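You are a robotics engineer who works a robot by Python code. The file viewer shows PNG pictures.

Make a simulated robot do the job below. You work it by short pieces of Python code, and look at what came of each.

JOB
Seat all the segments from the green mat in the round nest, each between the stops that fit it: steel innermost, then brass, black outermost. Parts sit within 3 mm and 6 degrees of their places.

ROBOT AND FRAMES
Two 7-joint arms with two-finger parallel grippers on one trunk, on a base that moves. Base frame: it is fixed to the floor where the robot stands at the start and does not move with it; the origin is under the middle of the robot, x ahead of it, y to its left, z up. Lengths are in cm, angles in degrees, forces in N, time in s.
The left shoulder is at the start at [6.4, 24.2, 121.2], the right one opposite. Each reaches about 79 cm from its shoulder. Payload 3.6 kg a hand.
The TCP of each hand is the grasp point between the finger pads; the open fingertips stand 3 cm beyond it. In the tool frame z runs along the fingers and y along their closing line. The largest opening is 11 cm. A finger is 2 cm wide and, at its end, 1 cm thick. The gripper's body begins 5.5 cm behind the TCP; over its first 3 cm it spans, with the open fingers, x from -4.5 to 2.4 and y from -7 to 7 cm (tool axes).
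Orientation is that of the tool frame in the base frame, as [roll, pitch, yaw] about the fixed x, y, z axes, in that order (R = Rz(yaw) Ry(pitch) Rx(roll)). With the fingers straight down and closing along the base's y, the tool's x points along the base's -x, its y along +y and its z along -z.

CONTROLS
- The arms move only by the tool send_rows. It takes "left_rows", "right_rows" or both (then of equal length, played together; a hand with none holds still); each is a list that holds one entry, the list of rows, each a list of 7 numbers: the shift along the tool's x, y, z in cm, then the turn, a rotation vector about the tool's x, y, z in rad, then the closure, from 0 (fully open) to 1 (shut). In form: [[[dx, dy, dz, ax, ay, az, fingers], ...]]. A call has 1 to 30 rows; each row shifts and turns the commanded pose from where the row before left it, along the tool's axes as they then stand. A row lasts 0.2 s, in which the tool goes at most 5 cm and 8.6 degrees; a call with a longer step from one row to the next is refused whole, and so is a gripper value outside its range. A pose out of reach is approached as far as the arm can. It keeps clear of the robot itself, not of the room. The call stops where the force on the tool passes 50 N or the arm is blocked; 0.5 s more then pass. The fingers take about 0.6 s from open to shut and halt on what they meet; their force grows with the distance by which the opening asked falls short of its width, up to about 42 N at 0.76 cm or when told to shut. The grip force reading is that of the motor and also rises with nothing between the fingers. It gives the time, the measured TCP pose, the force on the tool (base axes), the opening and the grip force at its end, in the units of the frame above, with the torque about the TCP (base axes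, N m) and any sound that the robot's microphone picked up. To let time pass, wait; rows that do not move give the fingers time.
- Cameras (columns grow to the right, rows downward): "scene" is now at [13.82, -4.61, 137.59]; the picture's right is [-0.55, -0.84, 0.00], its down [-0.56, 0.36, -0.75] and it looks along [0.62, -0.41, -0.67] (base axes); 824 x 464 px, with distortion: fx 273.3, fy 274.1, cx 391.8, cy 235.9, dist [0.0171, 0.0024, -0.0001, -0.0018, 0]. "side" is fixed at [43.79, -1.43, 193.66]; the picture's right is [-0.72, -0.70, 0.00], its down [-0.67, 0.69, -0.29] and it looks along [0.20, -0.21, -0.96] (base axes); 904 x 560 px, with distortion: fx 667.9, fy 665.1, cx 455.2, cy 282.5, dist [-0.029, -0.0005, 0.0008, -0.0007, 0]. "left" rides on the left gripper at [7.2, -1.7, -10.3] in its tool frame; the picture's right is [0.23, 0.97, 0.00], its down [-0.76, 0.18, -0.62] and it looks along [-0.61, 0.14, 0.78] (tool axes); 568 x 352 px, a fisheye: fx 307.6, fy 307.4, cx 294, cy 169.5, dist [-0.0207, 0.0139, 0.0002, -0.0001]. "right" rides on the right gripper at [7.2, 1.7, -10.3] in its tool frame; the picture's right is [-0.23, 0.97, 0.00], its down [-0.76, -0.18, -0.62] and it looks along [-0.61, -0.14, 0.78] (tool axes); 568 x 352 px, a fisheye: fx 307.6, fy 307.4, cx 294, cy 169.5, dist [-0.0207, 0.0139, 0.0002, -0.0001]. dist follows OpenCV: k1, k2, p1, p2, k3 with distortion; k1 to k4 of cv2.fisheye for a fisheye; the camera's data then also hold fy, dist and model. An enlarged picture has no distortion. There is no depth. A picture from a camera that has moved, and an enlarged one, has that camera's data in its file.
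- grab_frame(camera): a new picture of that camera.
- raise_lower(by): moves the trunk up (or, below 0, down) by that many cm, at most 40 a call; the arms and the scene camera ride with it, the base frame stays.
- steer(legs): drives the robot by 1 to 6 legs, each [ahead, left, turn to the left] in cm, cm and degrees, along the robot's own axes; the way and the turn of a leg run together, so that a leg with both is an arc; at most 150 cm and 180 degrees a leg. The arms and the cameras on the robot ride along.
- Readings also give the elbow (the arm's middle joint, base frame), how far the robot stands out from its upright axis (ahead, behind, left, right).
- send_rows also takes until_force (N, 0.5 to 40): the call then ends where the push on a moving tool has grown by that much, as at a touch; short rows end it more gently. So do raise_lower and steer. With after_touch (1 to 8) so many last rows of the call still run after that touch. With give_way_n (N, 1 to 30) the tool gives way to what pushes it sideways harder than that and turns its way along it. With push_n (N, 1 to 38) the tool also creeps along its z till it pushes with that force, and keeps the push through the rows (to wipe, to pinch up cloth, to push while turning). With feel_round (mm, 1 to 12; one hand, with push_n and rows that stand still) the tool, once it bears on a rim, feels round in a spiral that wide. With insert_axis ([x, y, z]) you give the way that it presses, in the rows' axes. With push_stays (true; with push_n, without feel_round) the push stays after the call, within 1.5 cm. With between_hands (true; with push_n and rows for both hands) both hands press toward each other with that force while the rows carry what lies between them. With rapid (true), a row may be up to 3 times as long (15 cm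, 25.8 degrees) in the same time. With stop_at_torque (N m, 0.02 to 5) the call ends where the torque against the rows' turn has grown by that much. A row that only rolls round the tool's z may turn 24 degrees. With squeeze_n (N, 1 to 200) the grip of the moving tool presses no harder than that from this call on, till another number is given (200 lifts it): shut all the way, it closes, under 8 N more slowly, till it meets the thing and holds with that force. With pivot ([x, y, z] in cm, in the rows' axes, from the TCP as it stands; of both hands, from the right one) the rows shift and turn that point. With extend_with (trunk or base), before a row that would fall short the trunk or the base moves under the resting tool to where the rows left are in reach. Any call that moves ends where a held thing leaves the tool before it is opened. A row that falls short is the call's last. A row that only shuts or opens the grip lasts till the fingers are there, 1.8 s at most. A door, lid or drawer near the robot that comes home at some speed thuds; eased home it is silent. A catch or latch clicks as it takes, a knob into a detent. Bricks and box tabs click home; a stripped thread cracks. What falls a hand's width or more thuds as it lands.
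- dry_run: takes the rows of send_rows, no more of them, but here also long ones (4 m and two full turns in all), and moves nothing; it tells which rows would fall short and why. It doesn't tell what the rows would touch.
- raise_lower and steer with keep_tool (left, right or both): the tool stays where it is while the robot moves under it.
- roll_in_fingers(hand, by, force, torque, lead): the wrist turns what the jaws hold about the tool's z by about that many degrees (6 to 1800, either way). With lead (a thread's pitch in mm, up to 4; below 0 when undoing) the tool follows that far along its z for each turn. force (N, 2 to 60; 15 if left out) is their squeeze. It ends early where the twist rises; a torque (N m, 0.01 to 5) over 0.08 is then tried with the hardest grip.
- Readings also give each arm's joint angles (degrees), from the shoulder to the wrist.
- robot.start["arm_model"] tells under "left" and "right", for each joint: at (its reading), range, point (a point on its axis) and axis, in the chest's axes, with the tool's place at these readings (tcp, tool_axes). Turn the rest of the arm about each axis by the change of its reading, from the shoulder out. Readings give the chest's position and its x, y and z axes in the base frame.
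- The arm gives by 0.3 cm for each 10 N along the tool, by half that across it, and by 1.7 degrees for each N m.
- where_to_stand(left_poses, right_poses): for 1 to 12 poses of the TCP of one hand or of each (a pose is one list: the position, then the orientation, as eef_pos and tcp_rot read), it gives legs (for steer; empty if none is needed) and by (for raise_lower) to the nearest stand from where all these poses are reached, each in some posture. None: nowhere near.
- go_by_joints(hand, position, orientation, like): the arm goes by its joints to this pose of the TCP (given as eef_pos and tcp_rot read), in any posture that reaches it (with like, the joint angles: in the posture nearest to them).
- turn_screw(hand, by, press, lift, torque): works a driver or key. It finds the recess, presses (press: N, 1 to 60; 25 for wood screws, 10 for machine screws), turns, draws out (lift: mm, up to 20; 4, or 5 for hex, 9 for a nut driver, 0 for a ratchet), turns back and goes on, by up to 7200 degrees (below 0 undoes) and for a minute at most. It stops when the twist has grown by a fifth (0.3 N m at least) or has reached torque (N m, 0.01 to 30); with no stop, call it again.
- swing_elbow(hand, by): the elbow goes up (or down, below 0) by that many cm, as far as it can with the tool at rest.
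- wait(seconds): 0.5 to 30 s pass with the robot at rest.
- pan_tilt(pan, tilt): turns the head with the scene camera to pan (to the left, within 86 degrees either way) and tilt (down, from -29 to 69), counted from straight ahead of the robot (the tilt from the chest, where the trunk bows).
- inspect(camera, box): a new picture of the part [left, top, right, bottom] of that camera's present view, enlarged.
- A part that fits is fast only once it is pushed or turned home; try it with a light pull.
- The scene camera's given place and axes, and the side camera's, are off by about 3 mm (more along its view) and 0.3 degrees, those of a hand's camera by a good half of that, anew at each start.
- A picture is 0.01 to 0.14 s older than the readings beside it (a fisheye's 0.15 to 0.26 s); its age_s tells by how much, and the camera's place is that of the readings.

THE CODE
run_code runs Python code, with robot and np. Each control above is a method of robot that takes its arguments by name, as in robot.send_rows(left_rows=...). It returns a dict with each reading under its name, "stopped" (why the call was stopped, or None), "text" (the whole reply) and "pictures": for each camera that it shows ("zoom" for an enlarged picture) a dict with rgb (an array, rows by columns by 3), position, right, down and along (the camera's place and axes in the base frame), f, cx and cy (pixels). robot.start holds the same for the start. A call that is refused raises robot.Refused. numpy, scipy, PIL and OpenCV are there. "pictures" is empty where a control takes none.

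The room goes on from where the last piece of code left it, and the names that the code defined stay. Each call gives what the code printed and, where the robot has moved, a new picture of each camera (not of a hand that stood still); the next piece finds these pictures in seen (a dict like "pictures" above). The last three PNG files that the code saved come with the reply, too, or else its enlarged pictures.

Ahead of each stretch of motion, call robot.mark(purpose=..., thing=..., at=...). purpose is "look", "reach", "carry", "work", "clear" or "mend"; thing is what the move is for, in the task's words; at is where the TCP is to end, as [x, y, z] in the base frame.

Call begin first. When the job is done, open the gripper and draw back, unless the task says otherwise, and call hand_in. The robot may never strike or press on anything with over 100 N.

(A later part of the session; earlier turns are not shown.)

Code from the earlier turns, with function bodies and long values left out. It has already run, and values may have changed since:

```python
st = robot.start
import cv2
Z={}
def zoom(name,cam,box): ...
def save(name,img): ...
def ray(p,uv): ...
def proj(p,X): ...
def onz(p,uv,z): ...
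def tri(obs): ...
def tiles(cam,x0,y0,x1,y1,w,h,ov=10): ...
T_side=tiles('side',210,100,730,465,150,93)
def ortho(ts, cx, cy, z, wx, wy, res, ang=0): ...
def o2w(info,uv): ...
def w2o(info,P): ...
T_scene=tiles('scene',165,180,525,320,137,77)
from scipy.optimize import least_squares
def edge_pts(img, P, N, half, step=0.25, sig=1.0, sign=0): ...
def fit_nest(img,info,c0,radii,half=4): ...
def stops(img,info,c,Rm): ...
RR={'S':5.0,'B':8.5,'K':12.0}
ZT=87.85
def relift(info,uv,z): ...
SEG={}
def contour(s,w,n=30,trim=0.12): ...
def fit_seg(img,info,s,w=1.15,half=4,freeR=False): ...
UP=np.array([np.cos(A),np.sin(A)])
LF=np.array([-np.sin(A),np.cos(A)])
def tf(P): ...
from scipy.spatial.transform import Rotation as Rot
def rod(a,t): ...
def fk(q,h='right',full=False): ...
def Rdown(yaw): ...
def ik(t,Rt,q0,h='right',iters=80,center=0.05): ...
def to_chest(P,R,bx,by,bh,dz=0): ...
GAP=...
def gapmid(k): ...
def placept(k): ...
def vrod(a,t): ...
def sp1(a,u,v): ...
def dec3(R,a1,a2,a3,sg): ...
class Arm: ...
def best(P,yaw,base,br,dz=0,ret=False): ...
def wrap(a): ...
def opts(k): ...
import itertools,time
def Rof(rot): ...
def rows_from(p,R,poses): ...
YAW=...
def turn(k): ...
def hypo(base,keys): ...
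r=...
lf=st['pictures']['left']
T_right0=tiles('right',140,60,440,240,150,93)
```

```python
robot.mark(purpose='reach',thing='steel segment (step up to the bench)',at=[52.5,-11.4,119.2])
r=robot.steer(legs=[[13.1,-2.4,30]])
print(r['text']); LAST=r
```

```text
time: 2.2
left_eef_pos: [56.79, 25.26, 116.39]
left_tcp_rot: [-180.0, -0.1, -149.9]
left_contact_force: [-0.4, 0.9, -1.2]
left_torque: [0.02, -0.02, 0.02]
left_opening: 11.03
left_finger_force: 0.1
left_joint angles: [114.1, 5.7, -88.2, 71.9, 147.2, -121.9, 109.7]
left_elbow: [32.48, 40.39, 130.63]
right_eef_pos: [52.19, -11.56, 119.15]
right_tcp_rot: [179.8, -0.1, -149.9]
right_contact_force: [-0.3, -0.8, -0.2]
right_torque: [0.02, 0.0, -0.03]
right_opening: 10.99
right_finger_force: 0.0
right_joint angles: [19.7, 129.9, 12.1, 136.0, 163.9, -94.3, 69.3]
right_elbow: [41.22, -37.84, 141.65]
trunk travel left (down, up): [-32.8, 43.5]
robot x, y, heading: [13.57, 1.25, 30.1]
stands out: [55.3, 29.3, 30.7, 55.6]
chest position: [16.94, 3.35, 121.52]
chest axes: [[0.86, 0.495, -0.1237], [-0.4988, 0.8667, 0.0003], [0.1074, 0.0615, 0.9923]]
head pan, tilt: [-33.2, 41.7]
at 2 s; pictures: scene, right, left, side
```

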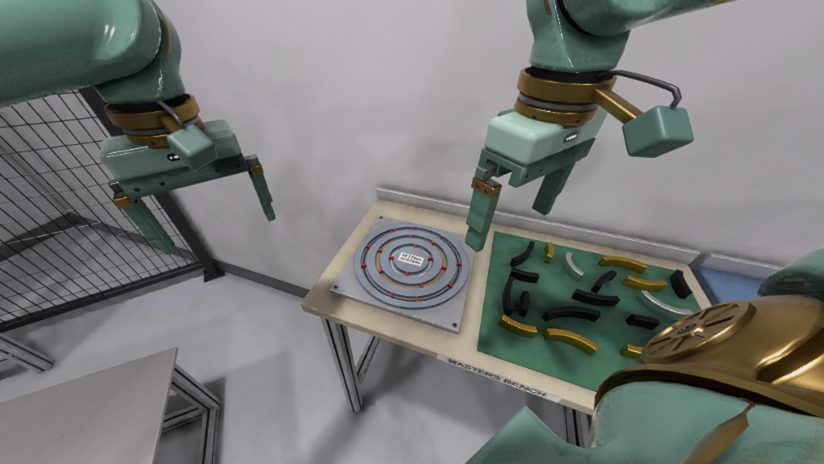

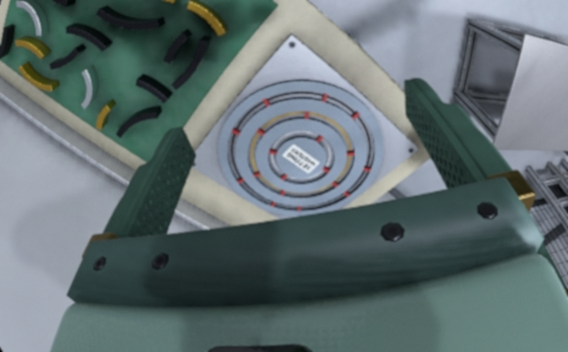

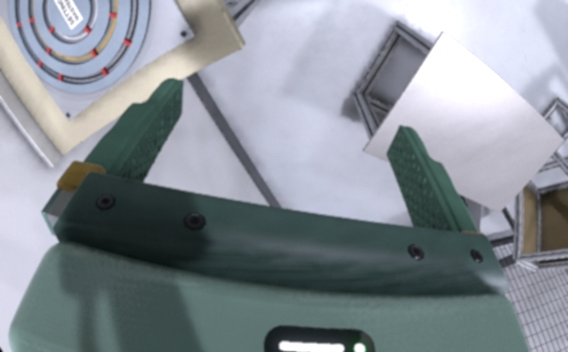

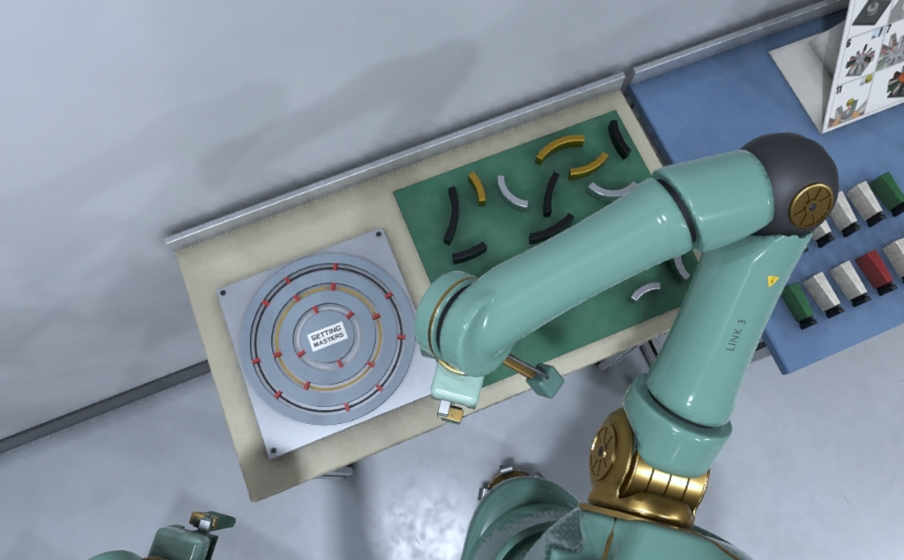

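```python
def camT(p):
    R=np.stack([p['right'],p['down'],p['along']],1); u,_,v=np.linalg.svd(R); return np.array(p['position']),u@v
for P,nm in((st['pictures'],'start'),(seen,'now')):
    o,R=camT(P['scene'])
    for c in('right','left'):
        o2,R2=camT(P[c]); print(nm,c,(R.T@(o2-o)).round(3),np.degrees(Rot.from_matrix(R.T@R2).as_rotvec()).round(3))
for rr,P in((st,st['pictures']),(LAST,seen)):
    for c in('right','left'):
        o2,R2=camT(P[c]); Rt=Rof(rr[c+'_tcp_rot']); print(c,(Rt.T@(o2-rr[c+'_eef_pos'])).round(3),(Rt.T@R2).T.round(4).tolist())
VIEWS=[dict(name='side0',cam='side',tiles=T_side),dict(name='scene0',cam='scene',tiles=T_scene),dict(name='right0',cam='right',tiles=T_right0)]
VIEWS.append(dict(name='side1',cam='side',tiles=tiles('side',210,220,460,465,150,93)))
VIEWS.append(dict(name='scene1',cam='scene',tiles=tiles('scene',325,210,710,375,137,77)))
VIEWS.append(dict(name='right1',cam='right',tiles=tiles('right',190,30,420,225,94,94)+tiles('right',0,0,240,150,94,94)))
VIEWS.append(dict(name='left1',cam='left',tiles=tiles('left',0,0,200,130,94,94)))
print([(v['name'],len(v['tiles']),v['tiles'][0]['f'],v['tiles'][0]['rgb'].shape) for v in VIEWS])
a,_=ortho(VIEWS[5]['tiles'],74.5,-3.3,87.0,34,34,0.04,-24); b,_=ortho(VIEWS[4]['tiles'],74.5,-3.3,87.0,34,34,0.04,-24); save('a',np.hstack([a,b]))
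```

```text
start right [16.515 -6.348 19.509] [-20.153  14.002 163.653]
start left [-17.518  -7.138  24.414] [-41.401  11.972 140.365]
now right [16.736 -6.482 19.404] [-20.086  14.086 163.705]
now left [-17.616  -7.19   24.391] [-41.429  11.943 140.387]
right [  7.327   1.63  -10.117] [[-0.2271, 0.9739, -0.0003], [-0.7619, -0.1779, -0.6228], [-0.6066, -0.1412, 0.7824]]
left [  7.338  -1.81  -10.317] [[0.2271, 0.9739, -0.0002], [-0.7609, 0.1773, -0.6241], [-0.6078, 0.1419, 0.7813]]
right [  7.189   1.604 -10.352] [[-0.2297, 0.9733, 0.0006], [-0.7606, -0.1791, -0.6241], [-0.6073, -0.1438, 0.7814]]
left [  7.249  -1.588 -10.337] [[0.2239, 0.9746, -0.0005], [-0.7609, 0.1745, -0.625], [-0.609, 0.1403, 0.7806]]
[('side0', 20, 3986.5, (564, 904, 3)), ('scene0', 6, 1643.3, (460, 824, 3)), ('right0', 9, 1002.6, (568, 568, 3)), ('side1', 6, 4002.7, (564, 904, 3)), ('scene1', 9, 1636.4, (460, 824, 3)), ('right1', 15, 1561.8, (568, 568, 3)), ('left1', 6, 598.6, (568, 568, 3))]
at 2 s; pictures: a.png
```

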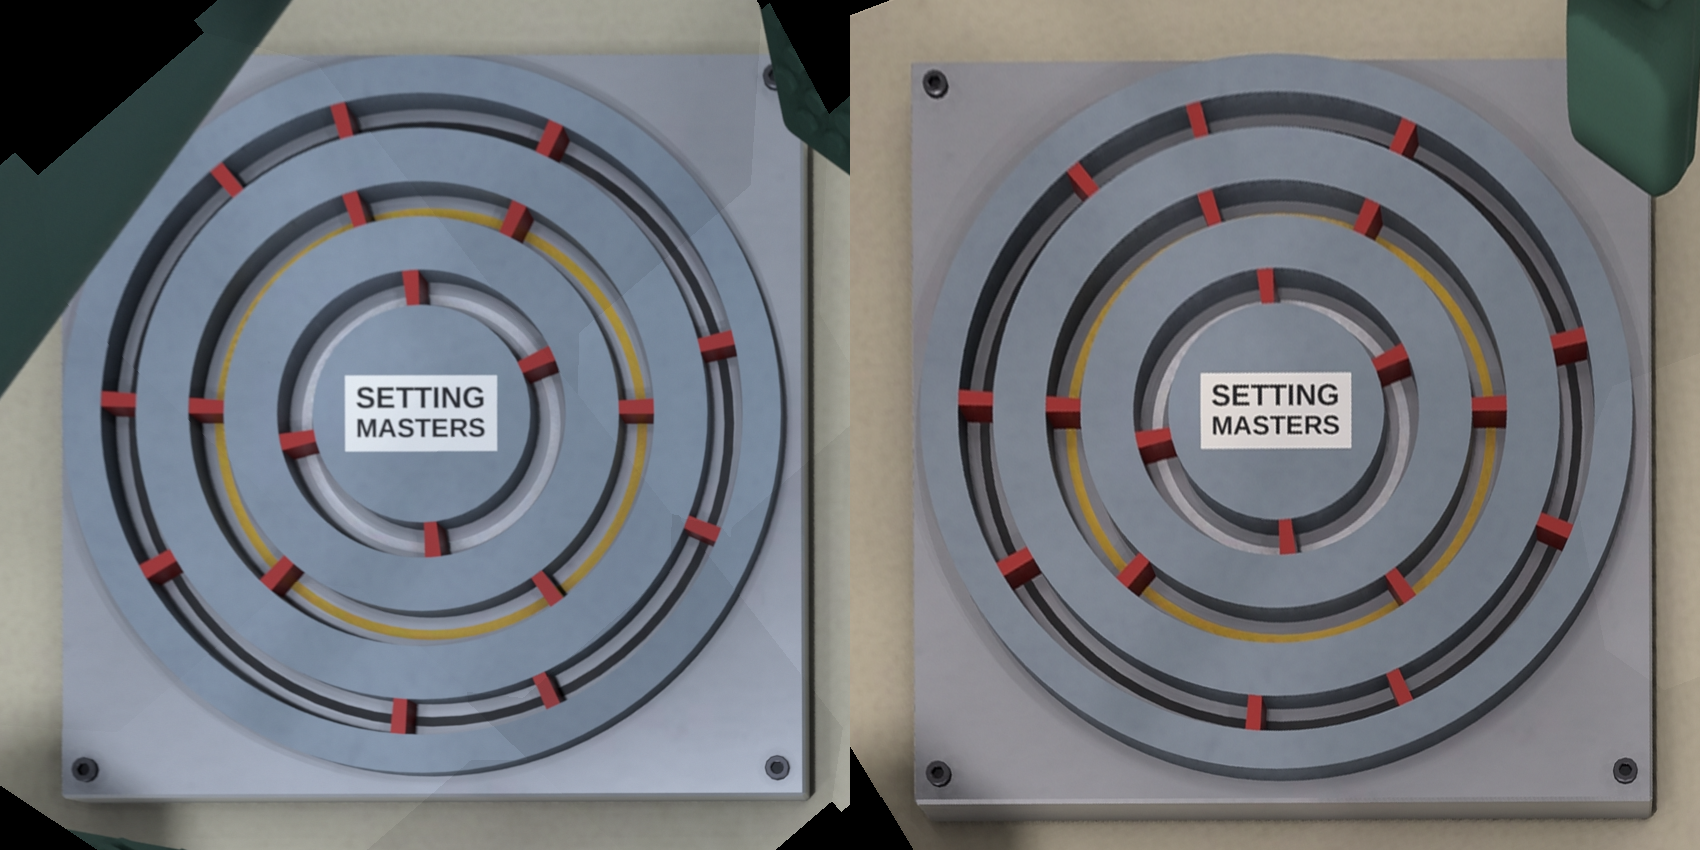

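```python
def prep(t,sig=1.0):
    if 'g' not in t: t['g']=cv2.GaussianBlur(t['rgb'].astype(np.float32),(0,0),sig)
    return t['g']
def view_pose(v): return camT(v['tiles'][0])
def apply(o,R,d): return o+R@d[:3], R@Rot.from_rotvec(np.radians(d[3:6])).as_matrix()
def npj(o,R,X): c=(X-o)@R; return c[:,:2]/c[:,2:],c[:,2]
def measure(v,o,R,X,N,half_cm,minpx=2.5,T=None):
    # X model points, N outward in-plane normals (3D), T tangents. returns measured normalised pts, normals, strength, colours both sides
    if T is None: T=np.cross(N,[0,0,1.])
    x,dep=npj(o,R,X); xt,_=npj(o,R,X+0.01*T); xn,_=npj(o,R,X+0.01*N)
    t=xt-x; t/=np.linalg.norm(t,axis=1,keepdims=True); n=np.stack([t[:,1],-t[:,0]],1); n*=np.sign(((xn-x)*n).sum(1))[:,None]
    sc=np.full((len(v['tiles']),len(X)),-1.)
    for i,tl in enumerate(v['tiles']):
        u=x*tl['f']+[tl['cx'],tl['cy']]; h,w=tl['rgb'].shape[:2]
        m=np.minimum(np.minimum(u[:,0],w-1-u[:,0]),np.minimum(u[:,1],h-1-u[:,1]))
        sc[i]=np.where((m>10)&(dep>1),tl['f']*(1+np.minimum(m,60)/300),-1)
    bi=sc.argmax(0); ok=sc.max(0)>0
    xm=x.copy(); S=np.zeros(len(X)); Cin=np.zeros((len(X),3)); Cout=Cin.copy(); F=np.ones(len(X))
    for i,tl in enumerate(v['tiles']):
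        id_=np.where(ok&(bi==i))[0]
        if not len(id_): continue
        g=prep(tl); f=tl['f']; u=x[id_]*f+[tl['cx'],tl['cy']]
        hp=np.maximum(half_cm*f/dep[id_],minpx); H=hp.max()+5; s=np.arange(-H,H+.01,0.5)
        Q=(u[:,None]+s[None,:,None]*n[id_][:,None]).astype(np.float32); tt=t[id_][:,None].astype(np.float32)
        val=sum(cv2.remap(g,(Q+k*tt)[...,0],(Q+k*tt)[...,1],cv2.INTER_LINEAR,borderMode=cv2.BORDER_REPLICATE) for k in(-1.5,0,1.5))/3
        m=np.linalg.norm(np.gradient(val,0.5,axis=1),axis=2)
        pk=np.zeros_like(m,bool); pk[:,1:-1]=(m[:,1:-1]>=m[:,:-2])&(m[:,1:-1]>=m[:,2:])
        w=np.where(pk&(np.abs(s)[None]<=hp[:,None]),np.minimum(m,12+0.1*m)*np.exp(-0.5*(s[None]/hp[:,None])**2*2),0)
        k=np.clip(w.argmax(1),8,len(s)-9); j=np.arange(len(id_)); a,b,c=m[j,k-1],m[j,k],m[j,k+1]
        off=np.clip(0.5*(a-c)/np.minimum(a-2*b+c,-1e-6),-1,1)
        xm[id_]=x[id_]+n[id_]*((s[k]+off*0.5)/f)[:,None]; S[id_]=np.where(w.max(1)>0,b,0); Cin[id_]=val[j,k-7]; Cout[id_]=val[j,k+7]; F[id_]=f
    return dict(x=xm,n=n,S=S,Cin=Cin,Cout=Cout,F=F,dep=dep)
STOPS=[(5.0,a) for a in(77.62,160.62,271.25,340.5)]+[(8.5,a) for a in(64.1,113.75,191.62,248.1,311.15,354.12)]+[(12.0,a) for a in(15.88,63.42,95.65,151.78,180.23,223.92,260.03,311.3,351.22)]
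NEST=dict(c=np.array([74.5,-3.3]),z=87.0,r=np.array([4.3,5.7,7.8,9.2,11.3,12.7,14.2]),a=np.array([s[1] for s in STOPS]),sw=0.53,lab=np.array([-23.8,3.0,1.5,0.02]))
_th=[np.radians(np.arange(0,360,st_)) for st_ in(3,3,2,2,1.5,1.5,1.5)]
def nest_edges(M):
    X=[];N=[];K=[]
    for j,r in enumerate(M['r']):
        U=np.stack([np.cos(_th[j]),np.sin(_th[j]),0*_th[j]],1); X.append(r*U); N.append(U*(1 if j%2==0 else -1)); K.append(np.zeros(len(U)))
    for (R,_),a in zip(STOPS,np.radians(M['a'])):
        u=np.array([np.cos(a),np.sin(a),0]); v=np.array([-u[1],u[0],0]); rr=R+np.linspace(-0.45,0.45,5)
        for sg in(1,-1): X.append(rr[:,None]*u+sg*M['sw']/2*v); N.append(np.tile(sg*v,(5,1))); K.append(np.ones(5))
    a=np.radians(M['lab'][0]); u=np.array([np.cos(a),np.sin(a),0]); v=np.array([-u[1],u[0],0]); zz=np.array([0,0,M['lab'][3]])
    for sg in(1,-1):
        X.append(zz+sg*M['lab'][2]*u+np.linspace(-2.7,2.7,18)[:,None]*v); N.append(np.tile(sg*u,(18,1))); K.append(np.full(18,2))
        X.append(zz+sg*M['lab'][1]*v+np.linspace(-1.3,1.3,10)[:,None]*u); N.append(np.tile(sg*v,(10,1))); K.append(np.full(10,2))
    return np.concatenate(X)+[*M['c'],M['z']],np.concatenate(N),np.concatenate(K)
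def nest_ok(m,K):
    Ci,Co=m['Cin'],m['Cout']
    blue=(Ci[:,2]>Ci[:,0]+5)&(Ci[:,2]>=Ci[:,1])&(Ci.mean(1)>70)
    notred=Co[:,0]<Co[:,1]+30
    notgreen=~((Co[:,1]>Co[:,0]+12)&(Co[:,1]>Co[:,2]+2))
    red=(Ci[:,0]>Ci[:,1]+35)
    white=(Ci.mean(1)>Co.mean(1)+20)&(Co[:,2]>Co[:,0]+5)
    return (m['S']>2.5)&np.where(K==0,blue&notred&notgreen,np.where(K==1,red&notgreen,white))
def fit_cam(v,X,N,okf,d0=None,halves=(0.5,0.3,0.15,0.08,0.06),prior=(0.5,0.5),T=None):
    o0,R0=view_pose(v); d=np.zeros(6) if d0 is None else np.array(d0,float); dp=d.copy()
    for h in halves:
        o,R=apply(o0,R0,d); m=measure(v,o,R,X,N,h,T=T); ok=okf(m)
        Xo=X[ok]; xm=m['x'][ok]; n=m['n'][ok]; dep=m['dep'][ok]; s0=max(0.012,h/5)
        def f(d):
            o,R=apply(o0,R0,d); x,_=npj(o,R,Xo); return np.r_[((x-xm)*n).sum(1)*dep/s0,(d-dp)[:3]/prior[0],(d-dp)[3:]/prior[1]]
        sol=least_squares(f,d,loss='cauchy'); d=sol.x
    return d,ok,np.median(np.abs(sol.fun[:-6]))*s0,m
X,N,K=nest_edges(NEST)
for v in VIEWS:
    if v['name']=='right0': continue
    v['d'],ok,e,m=fit_cam(v,X,N,lambda m:nest_ok(m,K)); print(v['name'],v['d'].round(2),ok.sum(),round(e,4))
```

```text
side0 [ 0.38 -0.01  0.08  0.04 -0.18  0.05] 1442 0.0039
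scene0 [ 0.24  0.11 -0.07 -0.14 -0.23  0.11] 1417 0.0055
side1 [ 0.29 -0.07  0.05  0.01 -0.13  0.05] 1480 0.0041
scene1 [ 0.06  0.16 -0.15 -0.16 -0.22  0.09] 1420 0.0049
right1 [ 0.23 -0.24  0.27  0.15 -0.03 -0.09] 1421 0.0071
left1 [ 0.15 -0.29 -0.13  0.18 -0.02  0.1 ] 1124 0.0066
at 2 s; pictures: none, as the robot has not moved
```

```python
KEYS=list(SEG.keys())
def seg_edges(s,z,w=1.15):
    P,Nn=contour(s,w,n=24,trim=0.15); return np.c_[P,np.full(len(P),z)],np.c_[Nn,np.zeros(len(P))]
def seg_ok(k,m):
    Ci=m['Cin']
    if k[0]=='B': c=(Ci[:,0]>Ci[:,2]+40)&(Ci[:,0]>Ci[:,1])
    elif k[0]=='K': c=(Ci.max(1)<70)&(Ci[:,1]<Ci[:,0]+6)
    else: c=(Ci.mean(1)>90)&(Ci[:,2]>=Ci[:,1]-3)
    return c&(m['S']>2.0)
MOUNT={c:np.zeros(6) for c in('side','scene','right','left')}
MS={'side':(0.35,0.3),'scene':(0.35,0.3),'right':(0.18,0.18),'left':(0.18,0.18)}
for v in VIEWS: v.setdefault('d',np.zeros(6)); v['segs']=KEYS if v['cam']!='left' and v['name']!='side1' else []
def BA(views,halves=(0.15,0.08),free_shape=True,verbose=True):
    global ZT
    cams=list(MOUNT)
    for h in halves:
        X,N,K=nest_edges(NEST); obs=[]
        for v in views:
            o,R=apply(*view_pose(v),v['d']); ob={}
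            m=measure(v,o,R,X,N,h); ok=nest_ok(m,K)&v.get('nestmask',lambda X:True)(X)
            if v.get('nest',True) and ok.sum()>60: ob['N']=(np.where(ok)[0],m['x'][ok],m['n'][ok],m['dep'][ok])
            for k in v['segs']:
                Xs,Ns=seg_edges(SEG[k],ZT); m=measure(v,o,R,Xs,Ns,h*1.3); ok=seg_ok(k,m)
                if ok.sum()>25: ob[k]=(np.where(ok)[0],m['x'][ok],m['n'][ok],m['dep'][ok])
            obs.append(ob)
        x0=np.r_[NEST['c'],NEST['z'],NEST['r'],NEST['a'],NEST['sw'],NEST['lab'],ZT,np.concatenate([[*SEG[k]['m'],SEG[k]['phi'],SEG[k]['half']] for k in KEYS]),np.concatenate([MOUNT[c] for c in cams]),np.concatenate([v['d'] for v in views])]
        iS=35; iM=iS+4*19; iV=iM+24
        def unpack(x):
            M=dict(c=x[:2],z=x[2],r=x[3:10],a=x[10:29],sw=x[29],lab=x[30:34])
            S={k:dict(R=RR[k[0]],m=x[iS+4*i:iS+4*i+2],phi=x[iS+4*i+2],half=x[iS+4*i+3]) for i,k in enumerate(KEYS)}
            return M,x[34],S,{c:x[iM+6*i:iM+6*i+6] for i,c in enumerate(cams)},x[iV:].reshape(-1,6)
        def res(x):
            M,zt,S,Mo,D=unpack(x); E={'N':nest_edges(M)[0]}; E.update({k:seg_edges(S[k],zt)[0] for k in KEYS}); out=[]; pr=[]
            for v,ob,d in zip(views,obs,D):
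                o,R=apply(*v['_p'],d)
                for k,(idx,xm,n,dep) in ob.items():
                    p,_=npj(o,R,E[k][idx]); out.append(((p-xm)*n).sum(1)*dep/(0.025 if k=='N' else 0.06))
                sg=(0.005,0.005) if v['cam']=='side' else (0.08,0.08)
                e=d-Mo[v['cam']]; pr+= [e[:3]/sg[0],e[3:]/sg[1]]
            for c in cams: pr+=[Mo[c][:3]/MS[c][0],Mo[c][3:]/MS[c][1]]
            pr.append(np.array([(M['r'][4]+M['r'][5])/2-12])/0.1)
            return np.concatenate(out),np.concatenate(pr)
        for v in views: v['_p']=view_pose(v)
        x=x0.copy()
        for it in range(3):
            r0,p0=res(x); w=1/np.sqrt(1+(r0/0.6)**2); J=np.zeros((len(r0)+len(p0),len(x)))
            for i in range(len(x)):
                y=x.copy(); y[i]+=1e-4; r1,p1=res(y); J[:,i]=np.r_[(r1-r0)*w,p1-p0]/1e-4
            H=J.T@J+1e-3*np.eye(len(x)); x=x-np.linalg.solve(H,J.T@np.r_[r0*w,p0])
        M,ZT,S,Mo,D=unpack(x); NEST.update(M); MOUNT.update(Mo)
        for k in KEYS: SEG[k].update(S[k])
        for v,d in zip(views,D): v['d']=d
    sd_=np.sqrt(np.diag(np.linalg.inv(H)))
    if verbose:
        print('nest',NEST['c'].round(3),round(NEST['z'],3),'+-',sd_[:3].round(3),'r',NEST['r'].round(3),'sw',round(NEST['sw'],3),NEST['lab'].round(3),'ZT',round(ZT,3))
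        print(NEST['a'].round(2))
        for c in cams: print(c,MOUNT[c].round(2))
        for v,ob in zip(views,obs): print(v['name'],(v['d']-MOUNT[v['cam']]).round(2),{k:len(o[0]) for k,o in ob.items() if k=='N'},len(ob))
VIEWS[2]['d']=VIEWS[5]['d'].copy(); VIEWS[2]['nest']=False
t0=time.time(); BA(VIEWS,halves=(0.3,0.15,0.08)); print(time.time()-t0)
for k,s in SEG.items(): print(k,s['m'].round(2),'phi %.1f span %.2f  gap-span %.3f cm'%(np.degrees(s['phi']),np.degrees(2*s['half']),(np.radians(GAP[k][1]-GAP[k][0])-2*s['half'])*s['R']))
```

```text
nest [74.464 -3.218] 87.592 +- [0.122 0.128 0.142] r [ 4.262  5.649  7.739  9.119 11.208 12.589 14.082] sw 0.572 [-23.761   2.981   1.492   0.027] ZT 88.295
[ 77.63 160.65 271.07 340.45  64.11 113.79 191.63 248.   311.14 354.13
  15.86  63.42  95.67 151.8  180.2  223.88 259.95 311.28 351.2 ]
side [ 0.09 -0.03  0.37  0.04 -0.14  0.03]
scene [-0.06 -0.21  0.04 -0.14 -0.19  0.12]
right [ 0.21  0.06  0.17  0.03 -0.02 -0.03]
left [-0.03 -0.07 -0.24  0.15 -0.05  0.12]
side0 [ 0.  0. -0. -0. -0.  0.] {'N': 1442} 20
scene0 [-0.07 -0.02  0.02  0.   -0.01  0.01] {'N': 1415} 20
right0 [-0.06  0.01 -0.06 -0.07 -0.02  0.05] {} 12
side1 [-0. -0.  0.  0. -0. -0.] {'N': 1481} 1
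scene1 [ 0.06  0.01 -0.02 -0.01 -0.    0.  ] {'N': 1419} 17
right1 [ 0.1   0.01  0.09  0.08  0.02 -0.06] {'N': 1423} 18
left1 [-0.01 -0.01 -0.05  0.03 -0.01  0.02] {'N': 1126} 1
14.819351196289062
K1 [ 74.46 -32.77] phi -140.6 span 47.40  gap-span 0.811 cm
K2 [ 67.81 -29.45] phi 157.2 span 28.55  gap-span 0.770 cm
K3 [ 62.8  -23.33] phi 67.1 span 43.60  gap-span 0.825 cm
K4 [ 60.32 -26.58] phi -115.0 span 24.58  gap-span 0.811 cm
K5 [ 57.95 -34.9 ] phi -3.6 span 51.97  gap-span 0.872 cm
K6 [ 60.52 -42.22] phi 163.2 span 39.96  gap-span 0.782 cm
K7 [ 65.65 -46.94] phi 30.0 span 35.92  gap-span 0.837 cm
K8 [ 55.03 -48.39] phi -19.3 span 20.68  gap-span 0.833 cm
K9 [ 63.9  -63.37] phi 63.1 span 32.28  gap-span 0.802 cm
B1 [ 75.03 -39.26] phi -115.3 span 37.60  gap-span 0.796 cm
B2 [ 70.84 -55.15] phi -20.3 span 64.07  gap-span 0.876 cm
B3 [ 63.63 -55.6 ] phi 163.4 span 51.51  gap-span 0.738 cm
B4 [ 48.69 -45.88] phi -170.4 span 72.69  gap-span 0.769 cm
B5 [ 52.26 -31.85] phi -26.5 span 57.37  gap-span 0.842 cm
B6 [ 54.8  -22.49] phi 149.7 span 44.27  gap-span 0.798 cm
S1 [ 70.38 -41.55] phi 83.8 span 89.06  gap-span 0.703 cm
S2 [ 57.42 -54.41] phi 136.2 span 103.64  gap-span 0.610 cm
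S3 [ 42.79 -44.85] phi -19.3 span 60.20  gap-span 0.790 cm
S4 [ 41.82 -52.41] phi 50.1 span 74.55  gap-span 0.737 cm
at 2 s; pictures: none, as the robot has not moved
```

```python
CMD=dict(p=np.array(LAST['right_eef_pos']),yaw=210.1,g=0.0); LOG=[]
def clos(w): return 1-w/11.0
def bez(P,n=400):
    P=np.array(P,float); t=np.linspace(0,1,n)[:,None]
    pts=[P[i][None]*np.ones_like(t) for i in range(len(P))]
    while len(pts)>1: pts=[(1-t)*a+t*b for a,b in zip(pts[:-1],pts[1:])]
    return pts[0]
def timed(path,vmax=4.2,wmax=7.8,acc=1.3,v0=0.0,v1=0.0):
    # path: N x 5 (x,y,z,yaw,closure); resample into rows with gentle start and stop
    ds=np.maximum(np.linalg.norm(np.diff(path[:,:3],axis=0),axis=1),np.abs(np.diff(path[:,3]))*vmax/wmax)+1e-9
    s=np.r_[0,np.cumsum(ds)]; L=s[-1]; sm=(s[1:]+s[:-1])/2
    v=np.minimum(vmax,np.minimum(np.sqrt(v0**2+2*acc*sm),np.sqrt(v1**2+2*acc*(L-sm))))
    t=np.r_[0,np.cumsum(ds/v)]; n=max(1,int(np.ceil(t[-1]))); tt=np.linspace(0,t[-1],n+1)[1:]
    return np.stack([np.interp(tt,t,path[:,i]) for i in range(5)],1)
def mkrows(W): return rows_from(CMD['p'],Rdown(CMD['yaw']),[(w[:3],Rdown(w[3]),min(1,max(0,w[4]))) for w in W])
def play(W,dry=True,**kw):
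    global LAST
    W=np.array(W,float); rows=mkrows(W)
    assert len(rows)<=30,len(rows)
    if dry:
        d=robot.dry_run(right_rows=[rows])
        if 'every row is in reach' not in d['text']: raise RuntimeError(d['text'])
    r=robot.send_rows(right_rows=[rows],**kw); LAST=r
    CMD.update(p=W[-1,:3].copy(),yaw=W[-1,3],g=W[-1,4])
    e=np.array(r['right_eef_pos'])-CMD['p']; er=np.degrees(Rot.from_matrix(Rof(r['right_tcp_rot'])@Rdown(CMD['yaw']).T).as_rotvec())
    LOG.append((CMD['p'].copy(),CMD['yaw'],e,er,r['stopped']))
    print('t',r['time'],'n',len(rows),'stop',r['stopped'],'pos',r['right_eef_pos'],'err',e.round(2),er.round(2),'F',r['right_contact_force'],'open',r['right_opening'],r['right_finger_force'],'q',np.round(r['right_joint angles']).astype(int).tolist())
    return r
def pick_yaw(k):
    ph=np.degrees(SEG[k]['phi']); c=[YAW[k]+wrap(ph+sg*90-YAW[k]) for sg in(1,-1)]; return min(c,key=lambda y:abs(y-YAW[k]))
k='S1'; m=SEG[k]['m']; y=pick_yaw(k); tgt=np.array([*m,ZT+3+1.8]); p0=CMD['p']
xyz=bez([p0,p0+[8,-14,-4],tgt+[0,0,9],tgt]); t=np.linspace(0,1,400); sm=np.clip(t/0.85,0,1); sm=sm*sm*(3-2*sm)
W=timed(np.c_[xyz,CMD['yaw']+(y-CMD['yaw'])*sm,clos(3.0)*sm])
robot.mark(purpose='reach',thing='steel segment',at=tgt.tolist())
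r=play(W); print(r['text'])
```

```text
t 6.2 n 14 stop None pos [70.29, -41.28, 93.18] err [-0.09  0.27  0.09] [ 0.03  0.3  -0.27] F [-0.2, 0.1, 0.3] open 3.08 0.0 q [46, 103, -68, 87, 123, -73, 40]
time: 6.2
left_eef_pos: [56.83, 25.26, 116.36]
left_tcp_rot: [179.9, -0.1, -150.2]
left_contact_force: [-0.2, 0.4, -0.2]
left_torque: [-0.01, 0.01, 0.0]
left_opening: 11.03
left_finger_force: 0.0
left_joint angles: [114.2, 5.7, -88.2, 71.9, 147.3, -122.0, 109.7]
left_elbow: [32.48, 40.39, 130.63]
right_eef_pos: [70.29, -41.28, 93.18]
right_tcp_rot: [180.0, -0.3, 173.5]
right_contact_force: [-0.2, 0.1, 0.3]
right_torque: [0.03, 0.04, -0.02]
right_opening: 3.08
right_finger_force: 0.0
right_joint angles: [45.6, 102.8, -68.2, 87.2, 123.3, -73.1, 39.9]
right_elbow: [44.67, -44.5, 125.05]
right joints allow a turn about the tool's z of: [160.0, -210.0]
trunk travel left (down, up): [-32.8, 43.5]
robot x, y, heading: [13.56, 1.24, 30.1]
stands out: [55.4, 29.3, 30.7, 71.3]
chest position: [16.97, 3.31, 121.37]
chest axes: [[0.8602, 0.4944, -0.1247], [-0.4983, 0.867, 0.0002], [0.1082, 0.0619, 0.9922]]
head pan, tilt: [-33.2, 41.7]
at 6 s; pictures: scene, right, side
```

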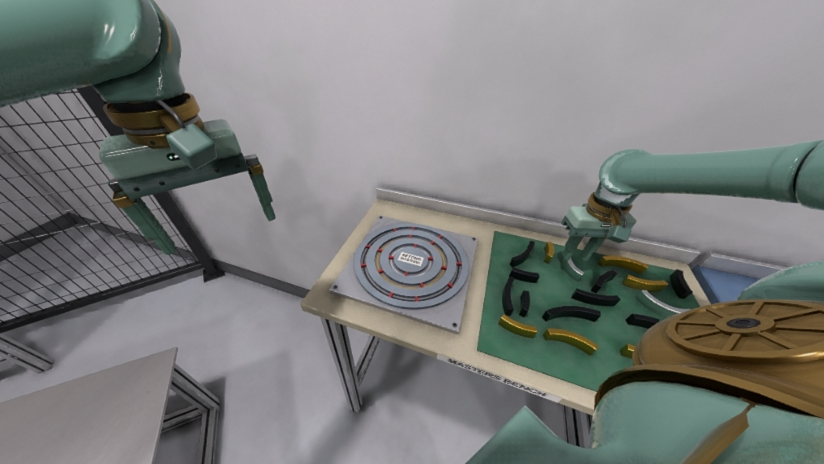

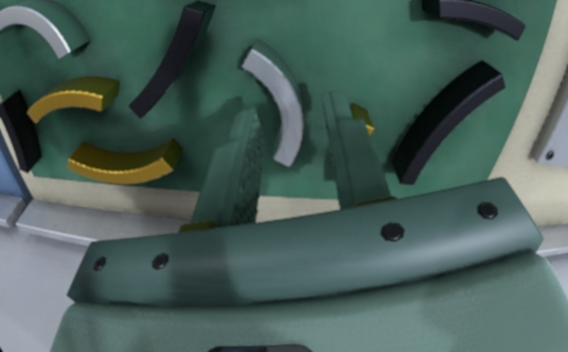

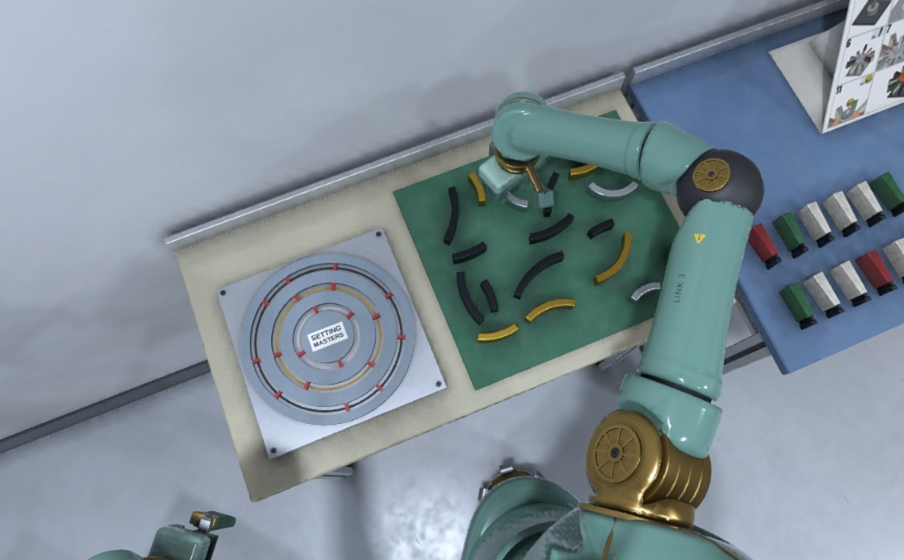

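```python
def hand_view(name,boxes,**kw):
    v=dict(name=name,cam='right',tiles=[robot.inspect(camera='right',box=b)['pictures']['zoom'] for b in boxes],d=MOUNT['right'].copy(),read=(np.array(LAST['right_eef_pos']),Rof(LAST['right_tcp_rot'])),cmd=(CMD['p'].copy(),CMD['yaw']),segs=[]); v.update(kw); return v
WIDE=[[0,0,200,220],[130,0,330,210],[260,0,460,210],[380,0,568,200]]
CLOSE=[[225,10,345,130],[225,85,345,205]]
v=hand_view('hovS1',WIDE+CLOSE,segs=KEYS,nest=False)
print([round(t['f']) for t in v['tiles']])
def multi_edges(keys):
    E=[seg_edges(SEG[k],ZT) for k in keys]; X=np.concatenate([e[0] for e in E]); N=np.concatenate([e[1] for e in E]); n=len(E[0][0])
    def okf(m): return np.concatenate([seg_ok(k,{a:b[i*n:(i+1)*n] for a,b in m.items()}) for i,k in enumerate(keys)])
    return X,N,okf
X,N,okf=multi_edges(KEYS)
v['d'],ok,e,m=fit_cam(v,X,N,okf,d0=MOUNT['right'],halves=(0.4,0.25,0.15,0.1)); print(v['d'].round(2),ok.sum(),e)
def draw(v,i,Xs,cols=((255,0,0),(0,255,255),(255,255,0),(255,0,255))):
    tl=v['tiles'][i]; o,R=apply(*view_pose(v),v['d']); img=tl['rgb'].copy()
    for X,c in zip(Xs,cols):
        x,dep=npj(o,R,X); u=x*tl['f']+[tl['cx'],tl['cy']]
        for q in u[(dep>1)&(np.abs(u).max(1)<3000)]: cv2.circle(img,(int(round(q[0])),int(round(q[1]))),1,c,-1)
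    return img
save('a',np.hstack([draw(v,4,[X]),draw(v,5,[X])])); save('b',np.hstack([draw(v,0,[X]),draw(v,3,[X])])); save('c',np.hstack([v['tiles'][4]['rgb'],v['tiles'][5]['rgb']]))
vS1=v
```

```text
[401, 669, 667, 471, 1243, 1396]
[-0.03 -0.27 -0.17 -0.21 -0.04  0.03] 535 0.017475929856076138
at 6 s; pictures: a.png, b.png, c.png
```

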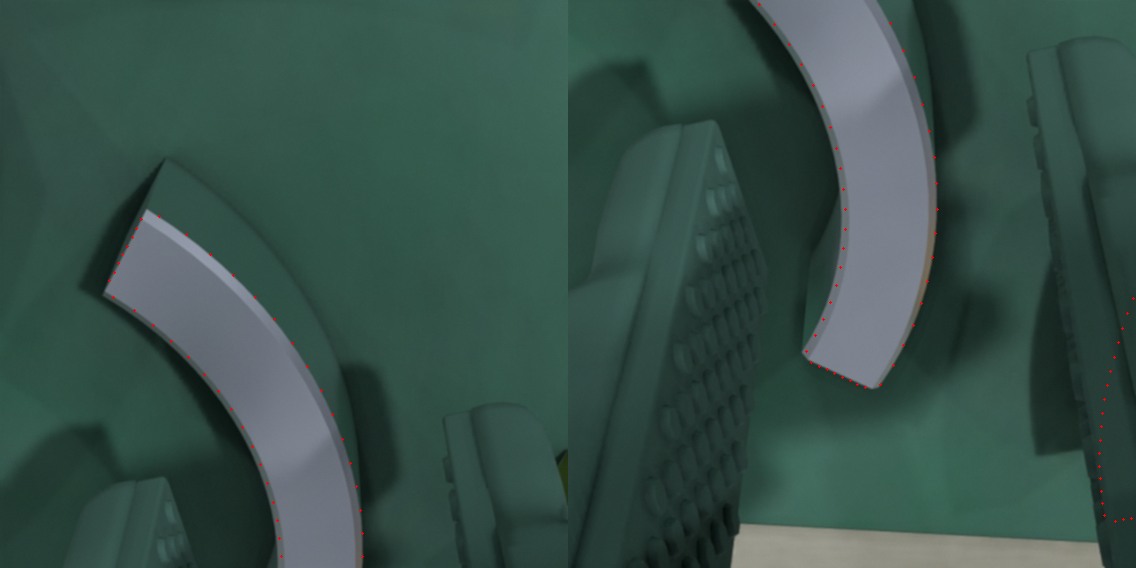

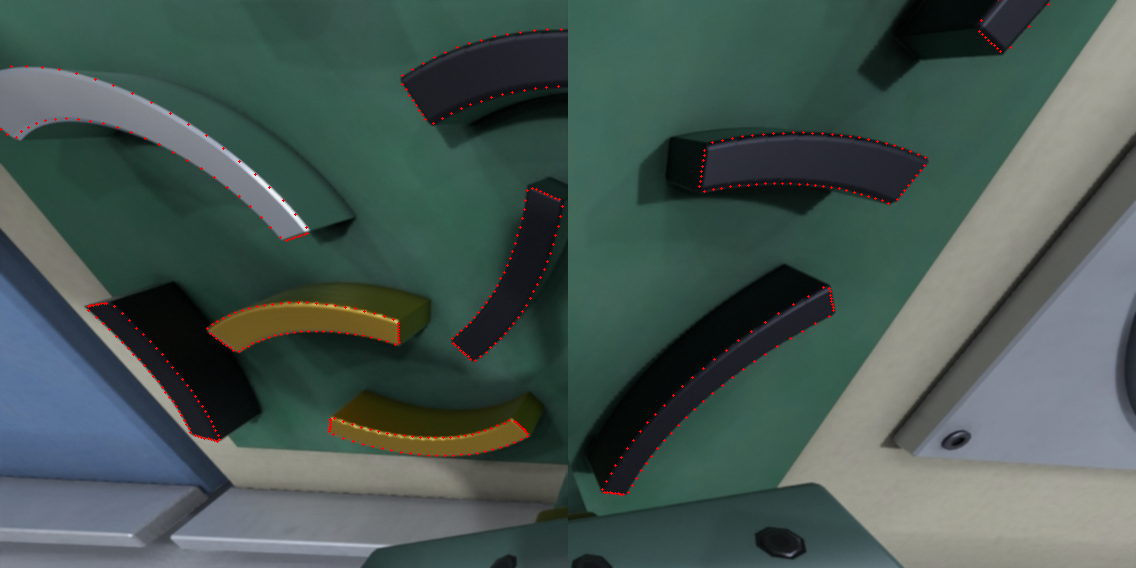

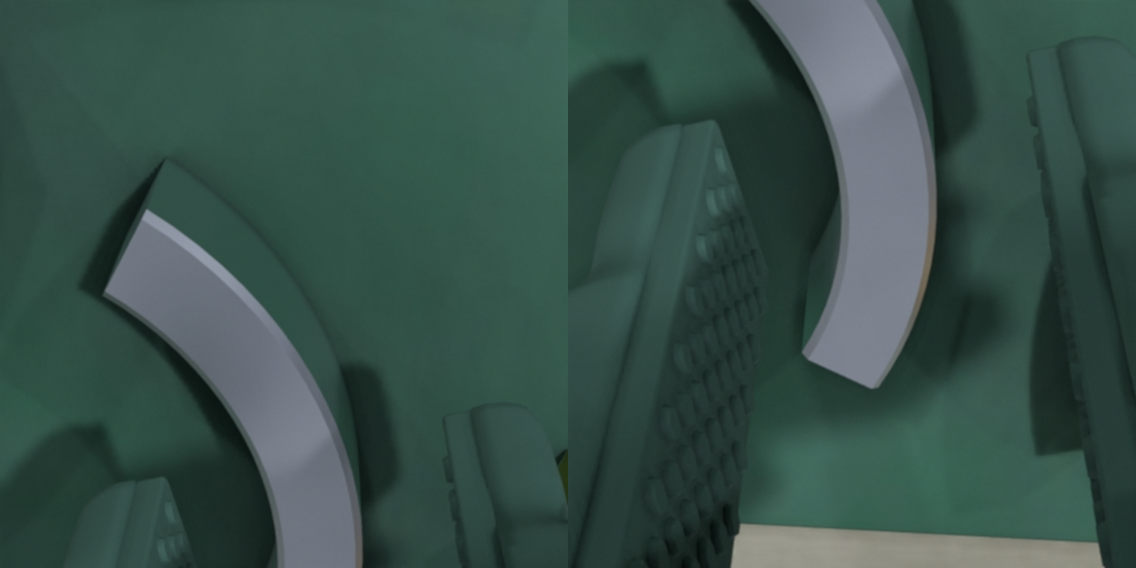

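```python
SW=1.19; CHF=0.1
def seg_edges(s,z,o=None,w=None,n=24):
    w=w or SW
    P,Nn=contour(s,w,n=n,trim=0.2); X=np.c_[P,np.full(len(P),z)]; N=np.c_[Nn,np.zeros(len(P))]
    X[:2*n,2]-=CHF
    if o is not None:
        d=o-X[:2*n]; far=((d*N[:2*n]).sum(1)+d[:,2])<0
        X[:2*n][far]+=(-N[:2*n][far]+[0,0,1])*CHF
    return X,N
def BA(views,halves=(0.15,0.08),verbose=True):
    global ZT,SW
    cams=list(MOUNT)
    for h in halves:
        X,N,K=nest_edges(NEST); obs=[]
        for v in views:
            v['_p']=view_pose(v); o,R=apply(*v['_p'],v['d']); v['_o']=o; ob={}
            if v.get('nest',True):
                m=measure(v,o,R,X,N,h); ok=nest_ok(m,K)&v.get('nestmask',lambda X:True)(X)
                if ok.sum()>60: ob['N']=(np.where(ok)[0],m['x'][ok],m['n'][ok],m['dep'][ok])
            for k in v['segs']:
                Xs,Ns=seg_edges(SEG[k],ZT,o); m=measure(v,o,R,Xs,Ns,h*1.2); ok=seg_ok(k,m)
                if ok.sum()>30: ob[k]=(np.where(ok)[0],m['x'][ok],m['n'][ok],m['dep'][ok])
            obs.append(ob)
        x0=np.r_[NEST['c'],NEST['z'],NEST['r'],NEST['a'],NEST['sw'],NEST['lab'],ZT,SW,np.concatenate([[*SEG[k]['m'],SEG[k]['phi'],SEG[k]['half']] for k in KEYS]),np.concatenate([MOUNT[c] for c in cams]),np.concatenate([v['d'] for v in views])]
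        iS=36; iM=iS+4*19; iV=iM+24
        def unpack(x):
            M=dict(c=x[:2],z=x[2],r=x[3:10],a=x[10:29],sw=x[29],lab=x[30:34]); sc=(M['r'][4]+M['r'][5])/24
            S={k:dict(R=RR[k[0]]*sc,m=x[iS+4*i:iS+4*i+2],phi=x[iS+4*i+2],half=x[iS+4*i+3]) for i,k in enumerate(KEYS)}
            return M,x[34],x[35],S,{c:x[iM+6*i:iM+6*i+6] for i,c in enumerate(cams)},x[iV:].reshape(-1,6)
        blocks=[(j,k) for j,ob in enumerate(obs) for k in ob]; offs=np.cumsum([0]+[len(obs[j][k][0]) for j,k in blocks])
        def blk(U,j,k):
            M,zt,sw,S,Mo,D=U; v=views[j]; o,R=apply(*v['_p'],D[j]); idx,xm,n,dep=obs[j][k]
            E=nest_edges(M)[0] if k=='N' else seg_edges(S[k],zt,v['_o'],sw)[0]
            p,_=npj(o,R,E[idx]); return ((p-xm)*n).sum(1)*dep/(0.025 if k=='N' else 0.05)
        def prior(U):
            M,zt,sw,S,Mo,D=U; pr=[]
            for v,d in zip(views,D):
                sg=(0.005,0.005) if v['cam']=='side' else (0.08,0.08)
                e=d-Mo[v['cam']]; pr+=[e[:3]/sg[0],e[3:]/sg[1]]
            for c in cams: pr+=[Mo[c][:3]/(MS[c][0]*np.array([1,1,1.6])),Mo[c][3:]/MS[c][1]]
            pr.append(np.array([(M['r'][4]+M['r'][5])/2-12])/0.2); return np.concatenate(pr)
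        def dep_on(i,j,k):
            if i<34: return k=='N' or i in(7,8)
            if i<iS: return k!='N'
            if i<iM: return k==KEYS[(i-iS)//4]
            if i<iV: return False
            return j==(i-iV)//6
        x=x0.copy()
        for it in range(3):
            U=unpack(x); r0=np.concatenate([blk(U,j,k) for j,k in blocks]); p0=prior(U); w=1/np.sqrt(1+(r0/0.6)**2); J=np.zeros((len(r0)+len(p0),len(x)))
            for i in range(len(x)):
                y=x.copy(); y[i]+=1e-4; U1=unpack(y); J[len(r0):,i]=(prior(U1)-p0)/1e-4
                for b,(j,k) in enumerate(blocks):
                    if dep_on(i,j,k): sl=slice(offs[b],offs[b+1]); J[sl,i]=(blk(U1,j,k)-r0[sl])*w[sl]/1e-4
            H=J.T@J+1e-3*np.eye(len(x)); x=x-np.linalg.solve(H,J.T@np.r_[r0*w,p0])
        M,ZT,SW,S,Mo,D=unpack(x); NEST.update(M); MOUNT.update(Mo)
        for k in KEYS: SEG[k].update(S[k])
        for v,d in zip(views,D): v['d']=d
    sd_=np.sqrt(np.diag(np.linalg.inv(H)))
    if verbose:
        print('nest',NEST['c'].round(3),round(NEST['z'],3),'+-',sd_[:3].round(3),'r',NEST['r'].round(3),'+-',sd_[8].round(3),'sw',round(NEST['sw'],3),NEST['lab'].round(3),'ZT',round(ZT,3),'SW',round(SW,3))
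        print(NEST['a'].round(2))
        for c in cams: print(c,MOUNT[c].round(2))
        for v,ob in zip(views,obs): print(v['name'],(v['d']-MOUNT[v['cam']]).round(2),{k:len(o[0]) for k,o in ob.items() if k=='N'},len(ob))
VIEWS.append(vS1)
t0=time.time(); BA(VIEWS,halves=(0.12,0.08)); print(time.time()-t0)
for k,s in SEG.items(): print(k,s['m'].round(2),'phi %.1f span %.2f  gap-span %.3f cm'%(np.degrees(s['phi']),np.degrees(2*s['half']),(np.radians(GAP[k][1]-GAP[k][0])-2*s['half'])*s['R']))
```

```text
nest [74.871 -3.214] 87.209 +- [0.131 0.113 0.181] r [ 4.29   5.686  7.789  9.178 11.282 12.671 14.174] +- 0.022 sw 0.574 [-23.609   3.      1.502   0.027] ZT 87.981 SW 1.17
[ 77.78 160.78 271.22 340.62  64.26 113.94 191.78 248.15 311.29 354.27
  16.01  63.57  95.83 151.95 180.34 224.03 260.1  311.43 351.35]
side [-0.   -0.3   0.13  0.04 -0.18 -0.11]
scene [ 0.03 -0.23  0.14 -0.14 -0.3   0.03]
right [-0.01  0.08  0.37  0.01  0.03 -0.12]
left [-0.09 -0.   -0.06  0.14  0.03  0.01]
side0 [ 0.  0. -0.  0. -0. -0.] {'N': 1444} 20
scene0 [-0.04 -0.02  0.03  0.01 -0.01  0.01] {'N': 1423} 20
right0 [-0.04  0.03 -0.06 -0.08 -0.01  0.04] {} 12
side1 [-0. -0.  0. -0.  0.  0.] {'N': 1481} 1
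scene1 [ 0.04  0.01 -0.03 -0.02 -0.01 -0.  ] {'N': 1420} 17
right1 [ 0.12  0.06  0.09  0.09  0.06 -0.09] {'N': 1425} 18
left1 [-0.02 -0.   -0.    0.03  0.01  0.  ] {'N': 1128} 1
hovS1 [-0.08 -0.08 -0.   -0.01 -0.04  0.02] {} 9
7.716578483581543
K1 [ 74.92 -32.93] phi -140.8 span 47.62  gap-span 0.763 cm
K2 [ 68.27 -29.62] phi 157.4 span 28.56  gap-span 0.766 cm
K3 [ 63.13 -23.47] phi 67.6 span 43.76  gap-span 0.791 cm
K4 [ 60.66 -26.75] phi -115.2 span 24.77  gap-span 0.770 cm
K5 [ 58.36 -35.12] phi -3.3 span 52.55  gap-span 0.748 cm
K6 [ 60.96 -42.49] phi 163.1 span 40.05  gap-span 0.761 cm
K7 [ 66.09 -47.2 ] phi 30.5 span 36.17  gap-span 0.784 cm
K8 [ 55.46 -48.7 ] phi -18.9 span 20.93  gap-span 0.780 cm
K9 [ 64.32 -63.78] phi 63.6 span 32.46  gap-span 0.763 cm
B1 [ 75.49 -39.48] phi -115.7 span 38.00  gap-span 0.736 cm
B2 [ 71.39 -55.48] phi -20.0 span 65.05  gap-span 0.730 cm
B3 [ 64.13 -55.93] phi 163.1 span 51.47  gap-span 0.742 cm
B4 [ 49.04 -46.19] phi -170.7 span 72.98  gap-span 0.724 cm
B5 [ 52.63 -32.09] phi -26.3 span 58.19  gap-span 0.719 cm
B6 [ 55.14 -22.67] phi 149.8 span 44.39  gap-span 0.779 cm
S1 [ 70.83 -41.82] phi 84.5 span 88.58  gap-span 0.744 cm
S2 [ 57.87 -54.79] phi 136.3 span 102.59  gap-span 0.700 cm
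S3 [ 43.12 -45.18] phi -18.9 span 61.22  gap-span 0.699 cm
S4 [ 42.12 -52.81] phi 50.7 span 74.62  gap-span 0.730 cm
at 6 s; pictures: none, as the robot has not moved
```

```python
al=np.array([-7.2,-1.7,9.3]); al/=np.linalg.norm(al); rt=np.array([-1.7,7.2,0]); rt/=np.linalg.norm(rt); RC0=np.stack([rt,np.cross(al,rt),al],1); OC0=np.array([7.2,1.7,-10.3])
print(RC0.T.round(4))
def cam_in_tool(): return apply(OC0,RC0,MOUNT['right'])
def tool_from_view(v):
    o,R=apply(*view_pose(v),v['d']); oc,Rc=cam_in_tool(); Rt=R@Rc.T; return o-Rt@oc,Rt
p,Rt=tool_from_view(vS1); print('tool by vision',p.round(2),Rot.from_matrix(Rt).as_euler('xyz',degrees=True).round(2),'read',LAST['right_eef_pos'],LAST['right_tcp_rot'],'cmd',CMD)
# height scan: bottom edges of segments / groove walls
def scan(v,Xf,zs):
    o,R=apply(*view_pose(v),v['d']); out=[]
    for z in zs:
        X,N=Xf(z,o); m=measure(v,o,R,X,N,0.0,minpx=1.0); out.append(m['S'].mean())
    return zs[int(np.argmax(out))],np.round(out,1)
def segbot(z,o):
    XX=[];NN=[]
    for k in KEYS:
        X,N=seg_edges(SEG[k],0); X[:,2]=z; s=(((o-X)*N).sum(1)>0.3*(o-X)[:,2]); XX.append(X[s]); NN.append(N[s])
    return np.concatenate(XX),np.concatenate(NN)
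def floor(z,o):
    X,N,K=nest_edges(NEST); X=X.copy(); X[:,2]=z; s=(K==0)&(((o-X)*N).sum(1)>0.3*(o-X)[:,2]); return X[s],N[s]
for v in (VIEWS[1],VIEWS[4],VIEWS[5],vS1):
    print(v['name'],'seg bottom',scan(v,segbot,np.arange(85.1,86.0,0.05)))
for v in (VIEWS[1],VIEWS[4],VIEWS[5]):
    print(v['name'],'floor',scan(v,floor,np.arange(86.0,86.8,0.05)))
```

```text
[[-0.2298  0.9732  0.    ]
 [-0.7616 -0.1798 -0.6225]
 [-0.6059 -0.1431  0.7826]]
tool by vision [ 70.21 -41.34  93.12] [ 1.7994e+02 -1.1000e-01  1.7376e+02] read [70.29, -41.28, 93.18] [180.0, -0.3, 173.5] cmd {'p': array([ 70.38279164, -41.54509211,  93.09499509]), 'yaw': np.float64(173.77112499446326), 'g': np.float64(0.7272727272727273)}
scene0 seg bottom (np.float64(85.44999999999997), array([ 1. ,  1. ,  1. ,  1.2,  2.3,  6.7, 13.6, 14. , 12.4,  4.9,  2.6,
        1.3,  1. ,  1.1,  1.1,  1.2,  1.2,  1.2,  1.2]))
scene1 seg bottom (np.float64(85.44999999999997), array([ 0.8,  0.8,  1. ,  0.9,  1. ,  3.5, 10.2, 12.9,  9.1,  3.7,  1.9,
        0.9,  1. ,  1. ,  1.1,  0.9,  0.8,  0.8,  0.8]))
right1 seg bottom (np.float64(85.39999999999998), array([ 0.3,  0.2,  0.1,  0.4,  1.3,  4.6, 12.8, 12.4, 11.5,  6.4,  2.6,
        1.5,  0.8,  1.1,  1.3,  1.3,  1.1,  0.7,  0.5]))
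hovS1 seg bottom (np.float64(85.44999999999997), array([0.3, 0.3, 0.2, 0.3, 0.8, 1.6, 3. , 3.5, 2.4, 1.1, 0.6, 0.6, 0.6,
       0.6, 0.6, 0.5, 0.3, 0.3, 0.2]))
scene0 floor (np.float64(86.39999999999998), array([ 5.2,  4.4,  4.2,  4.7,  4.5,  3.5,  3.8, 16.2, 24.2, 24.1, 11.4,
        1.2,  0.7,  0.8,  1.2,  1.1]))
scene1 floor (np.float64(86.39999999999998), array([ 5.4,  2.6,  1.2,  0.8,  0.7,  0.7,  3.8, 24.5, 26.8, 26.6, 23.6,
        3.6,  0.4,  0.7,  0.9,  1. ]))
right1 floor (np.float64(86.39999999999998), array([ 3. ,  2.1,  2.7,  2.6,  2.6,  2.7,  3.3, 10.6, 24.7, 23.5, 14.9,
        0.4,  0.5,  1.6,  2.6,  2.4]))
at 6 s; pictures: none, as the robot has not moved
```

```python
HS=2.53; OVER=1.3
def yaw_of(R,near): return near+wrap(np.degrees(np.arctan2(R[1,0],R[0,0]))-near)
def grip_pt(k):
    s=SEG[k]; sag=0.25/(RR[k[0]]-0.6); return np.array([*(s['m']-sag*np.array([np.cos(s['phi']),np.sin(s['phi'])])),ZT+3-OVER])
p,Rt=tool_from_view(vS1); CMD.update(p=p,yaw=yaw_of(Rt,CMD['yaw']))
k='S1'; tgt=grip_pt(k); y=pick_yaw(k); g=CMD['g']
W=[[*(p[:2]+0.7*(tgt-p)[:2]),p[2]-0.7,y,g],[*tgt[:2],p[2]-1.8,y,g],[*tgt[:2],tgt[2]+0.5,y,g],[*tgt,y,g],[*tgt,y,g],[*tgt,y,1]]
robot.mark(purpose='reach',thing='steel segment',at=tgt.tolist())
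r=play(W)
v=hand_view('gripS1',WIDE+CLOSE,segs=[x for x in KEYS if x!='S1'],nest=False)
X,N,okf=multi_edges(v['segs']); v['d'],ok,e,m=fit_cam(v,X,N,okf,d0=MOUNT['right'],halves=(0.4,0.25,0.15,0.1)); print(v['d'].round(2),ok.sum(),e)
p,Rt=tool_from_view(v); print('tool by vision',p.round(2),Rot.from_matrix(Rt).as_euler('xyz',degrees=True).round(2),tgt.round(2),y)
Xs=seg_edges(SEG['S1'],ZT)[0]
save('a',np.hstack([draw(v,4,[Xs]),draw(v,5,[Xs])])); vG=v
```

```text
t 7.8 n 6 stop None pos [71.05, -41.93, 89.75] err [ 0.22 -0.06  0.07] [0.02 0.2  0.02] F [-1.1, 0.5, 1.4] open 1.26 41.7 q [44, 98, -70, 82, 122, -69, 35]
[-0.1  -0.06  0.42 -0.06  0.12 -0.18] 425 0.01523774757304759
tool by vision [ 70.94 -42.03  89.79] [ 1.7999e+02 -7.0000e-02  1.7468e+02] [ 70.83 -41.87  89.68] 174.4785849220791
at 8 s; pictures: scene, right, side, a.png
```

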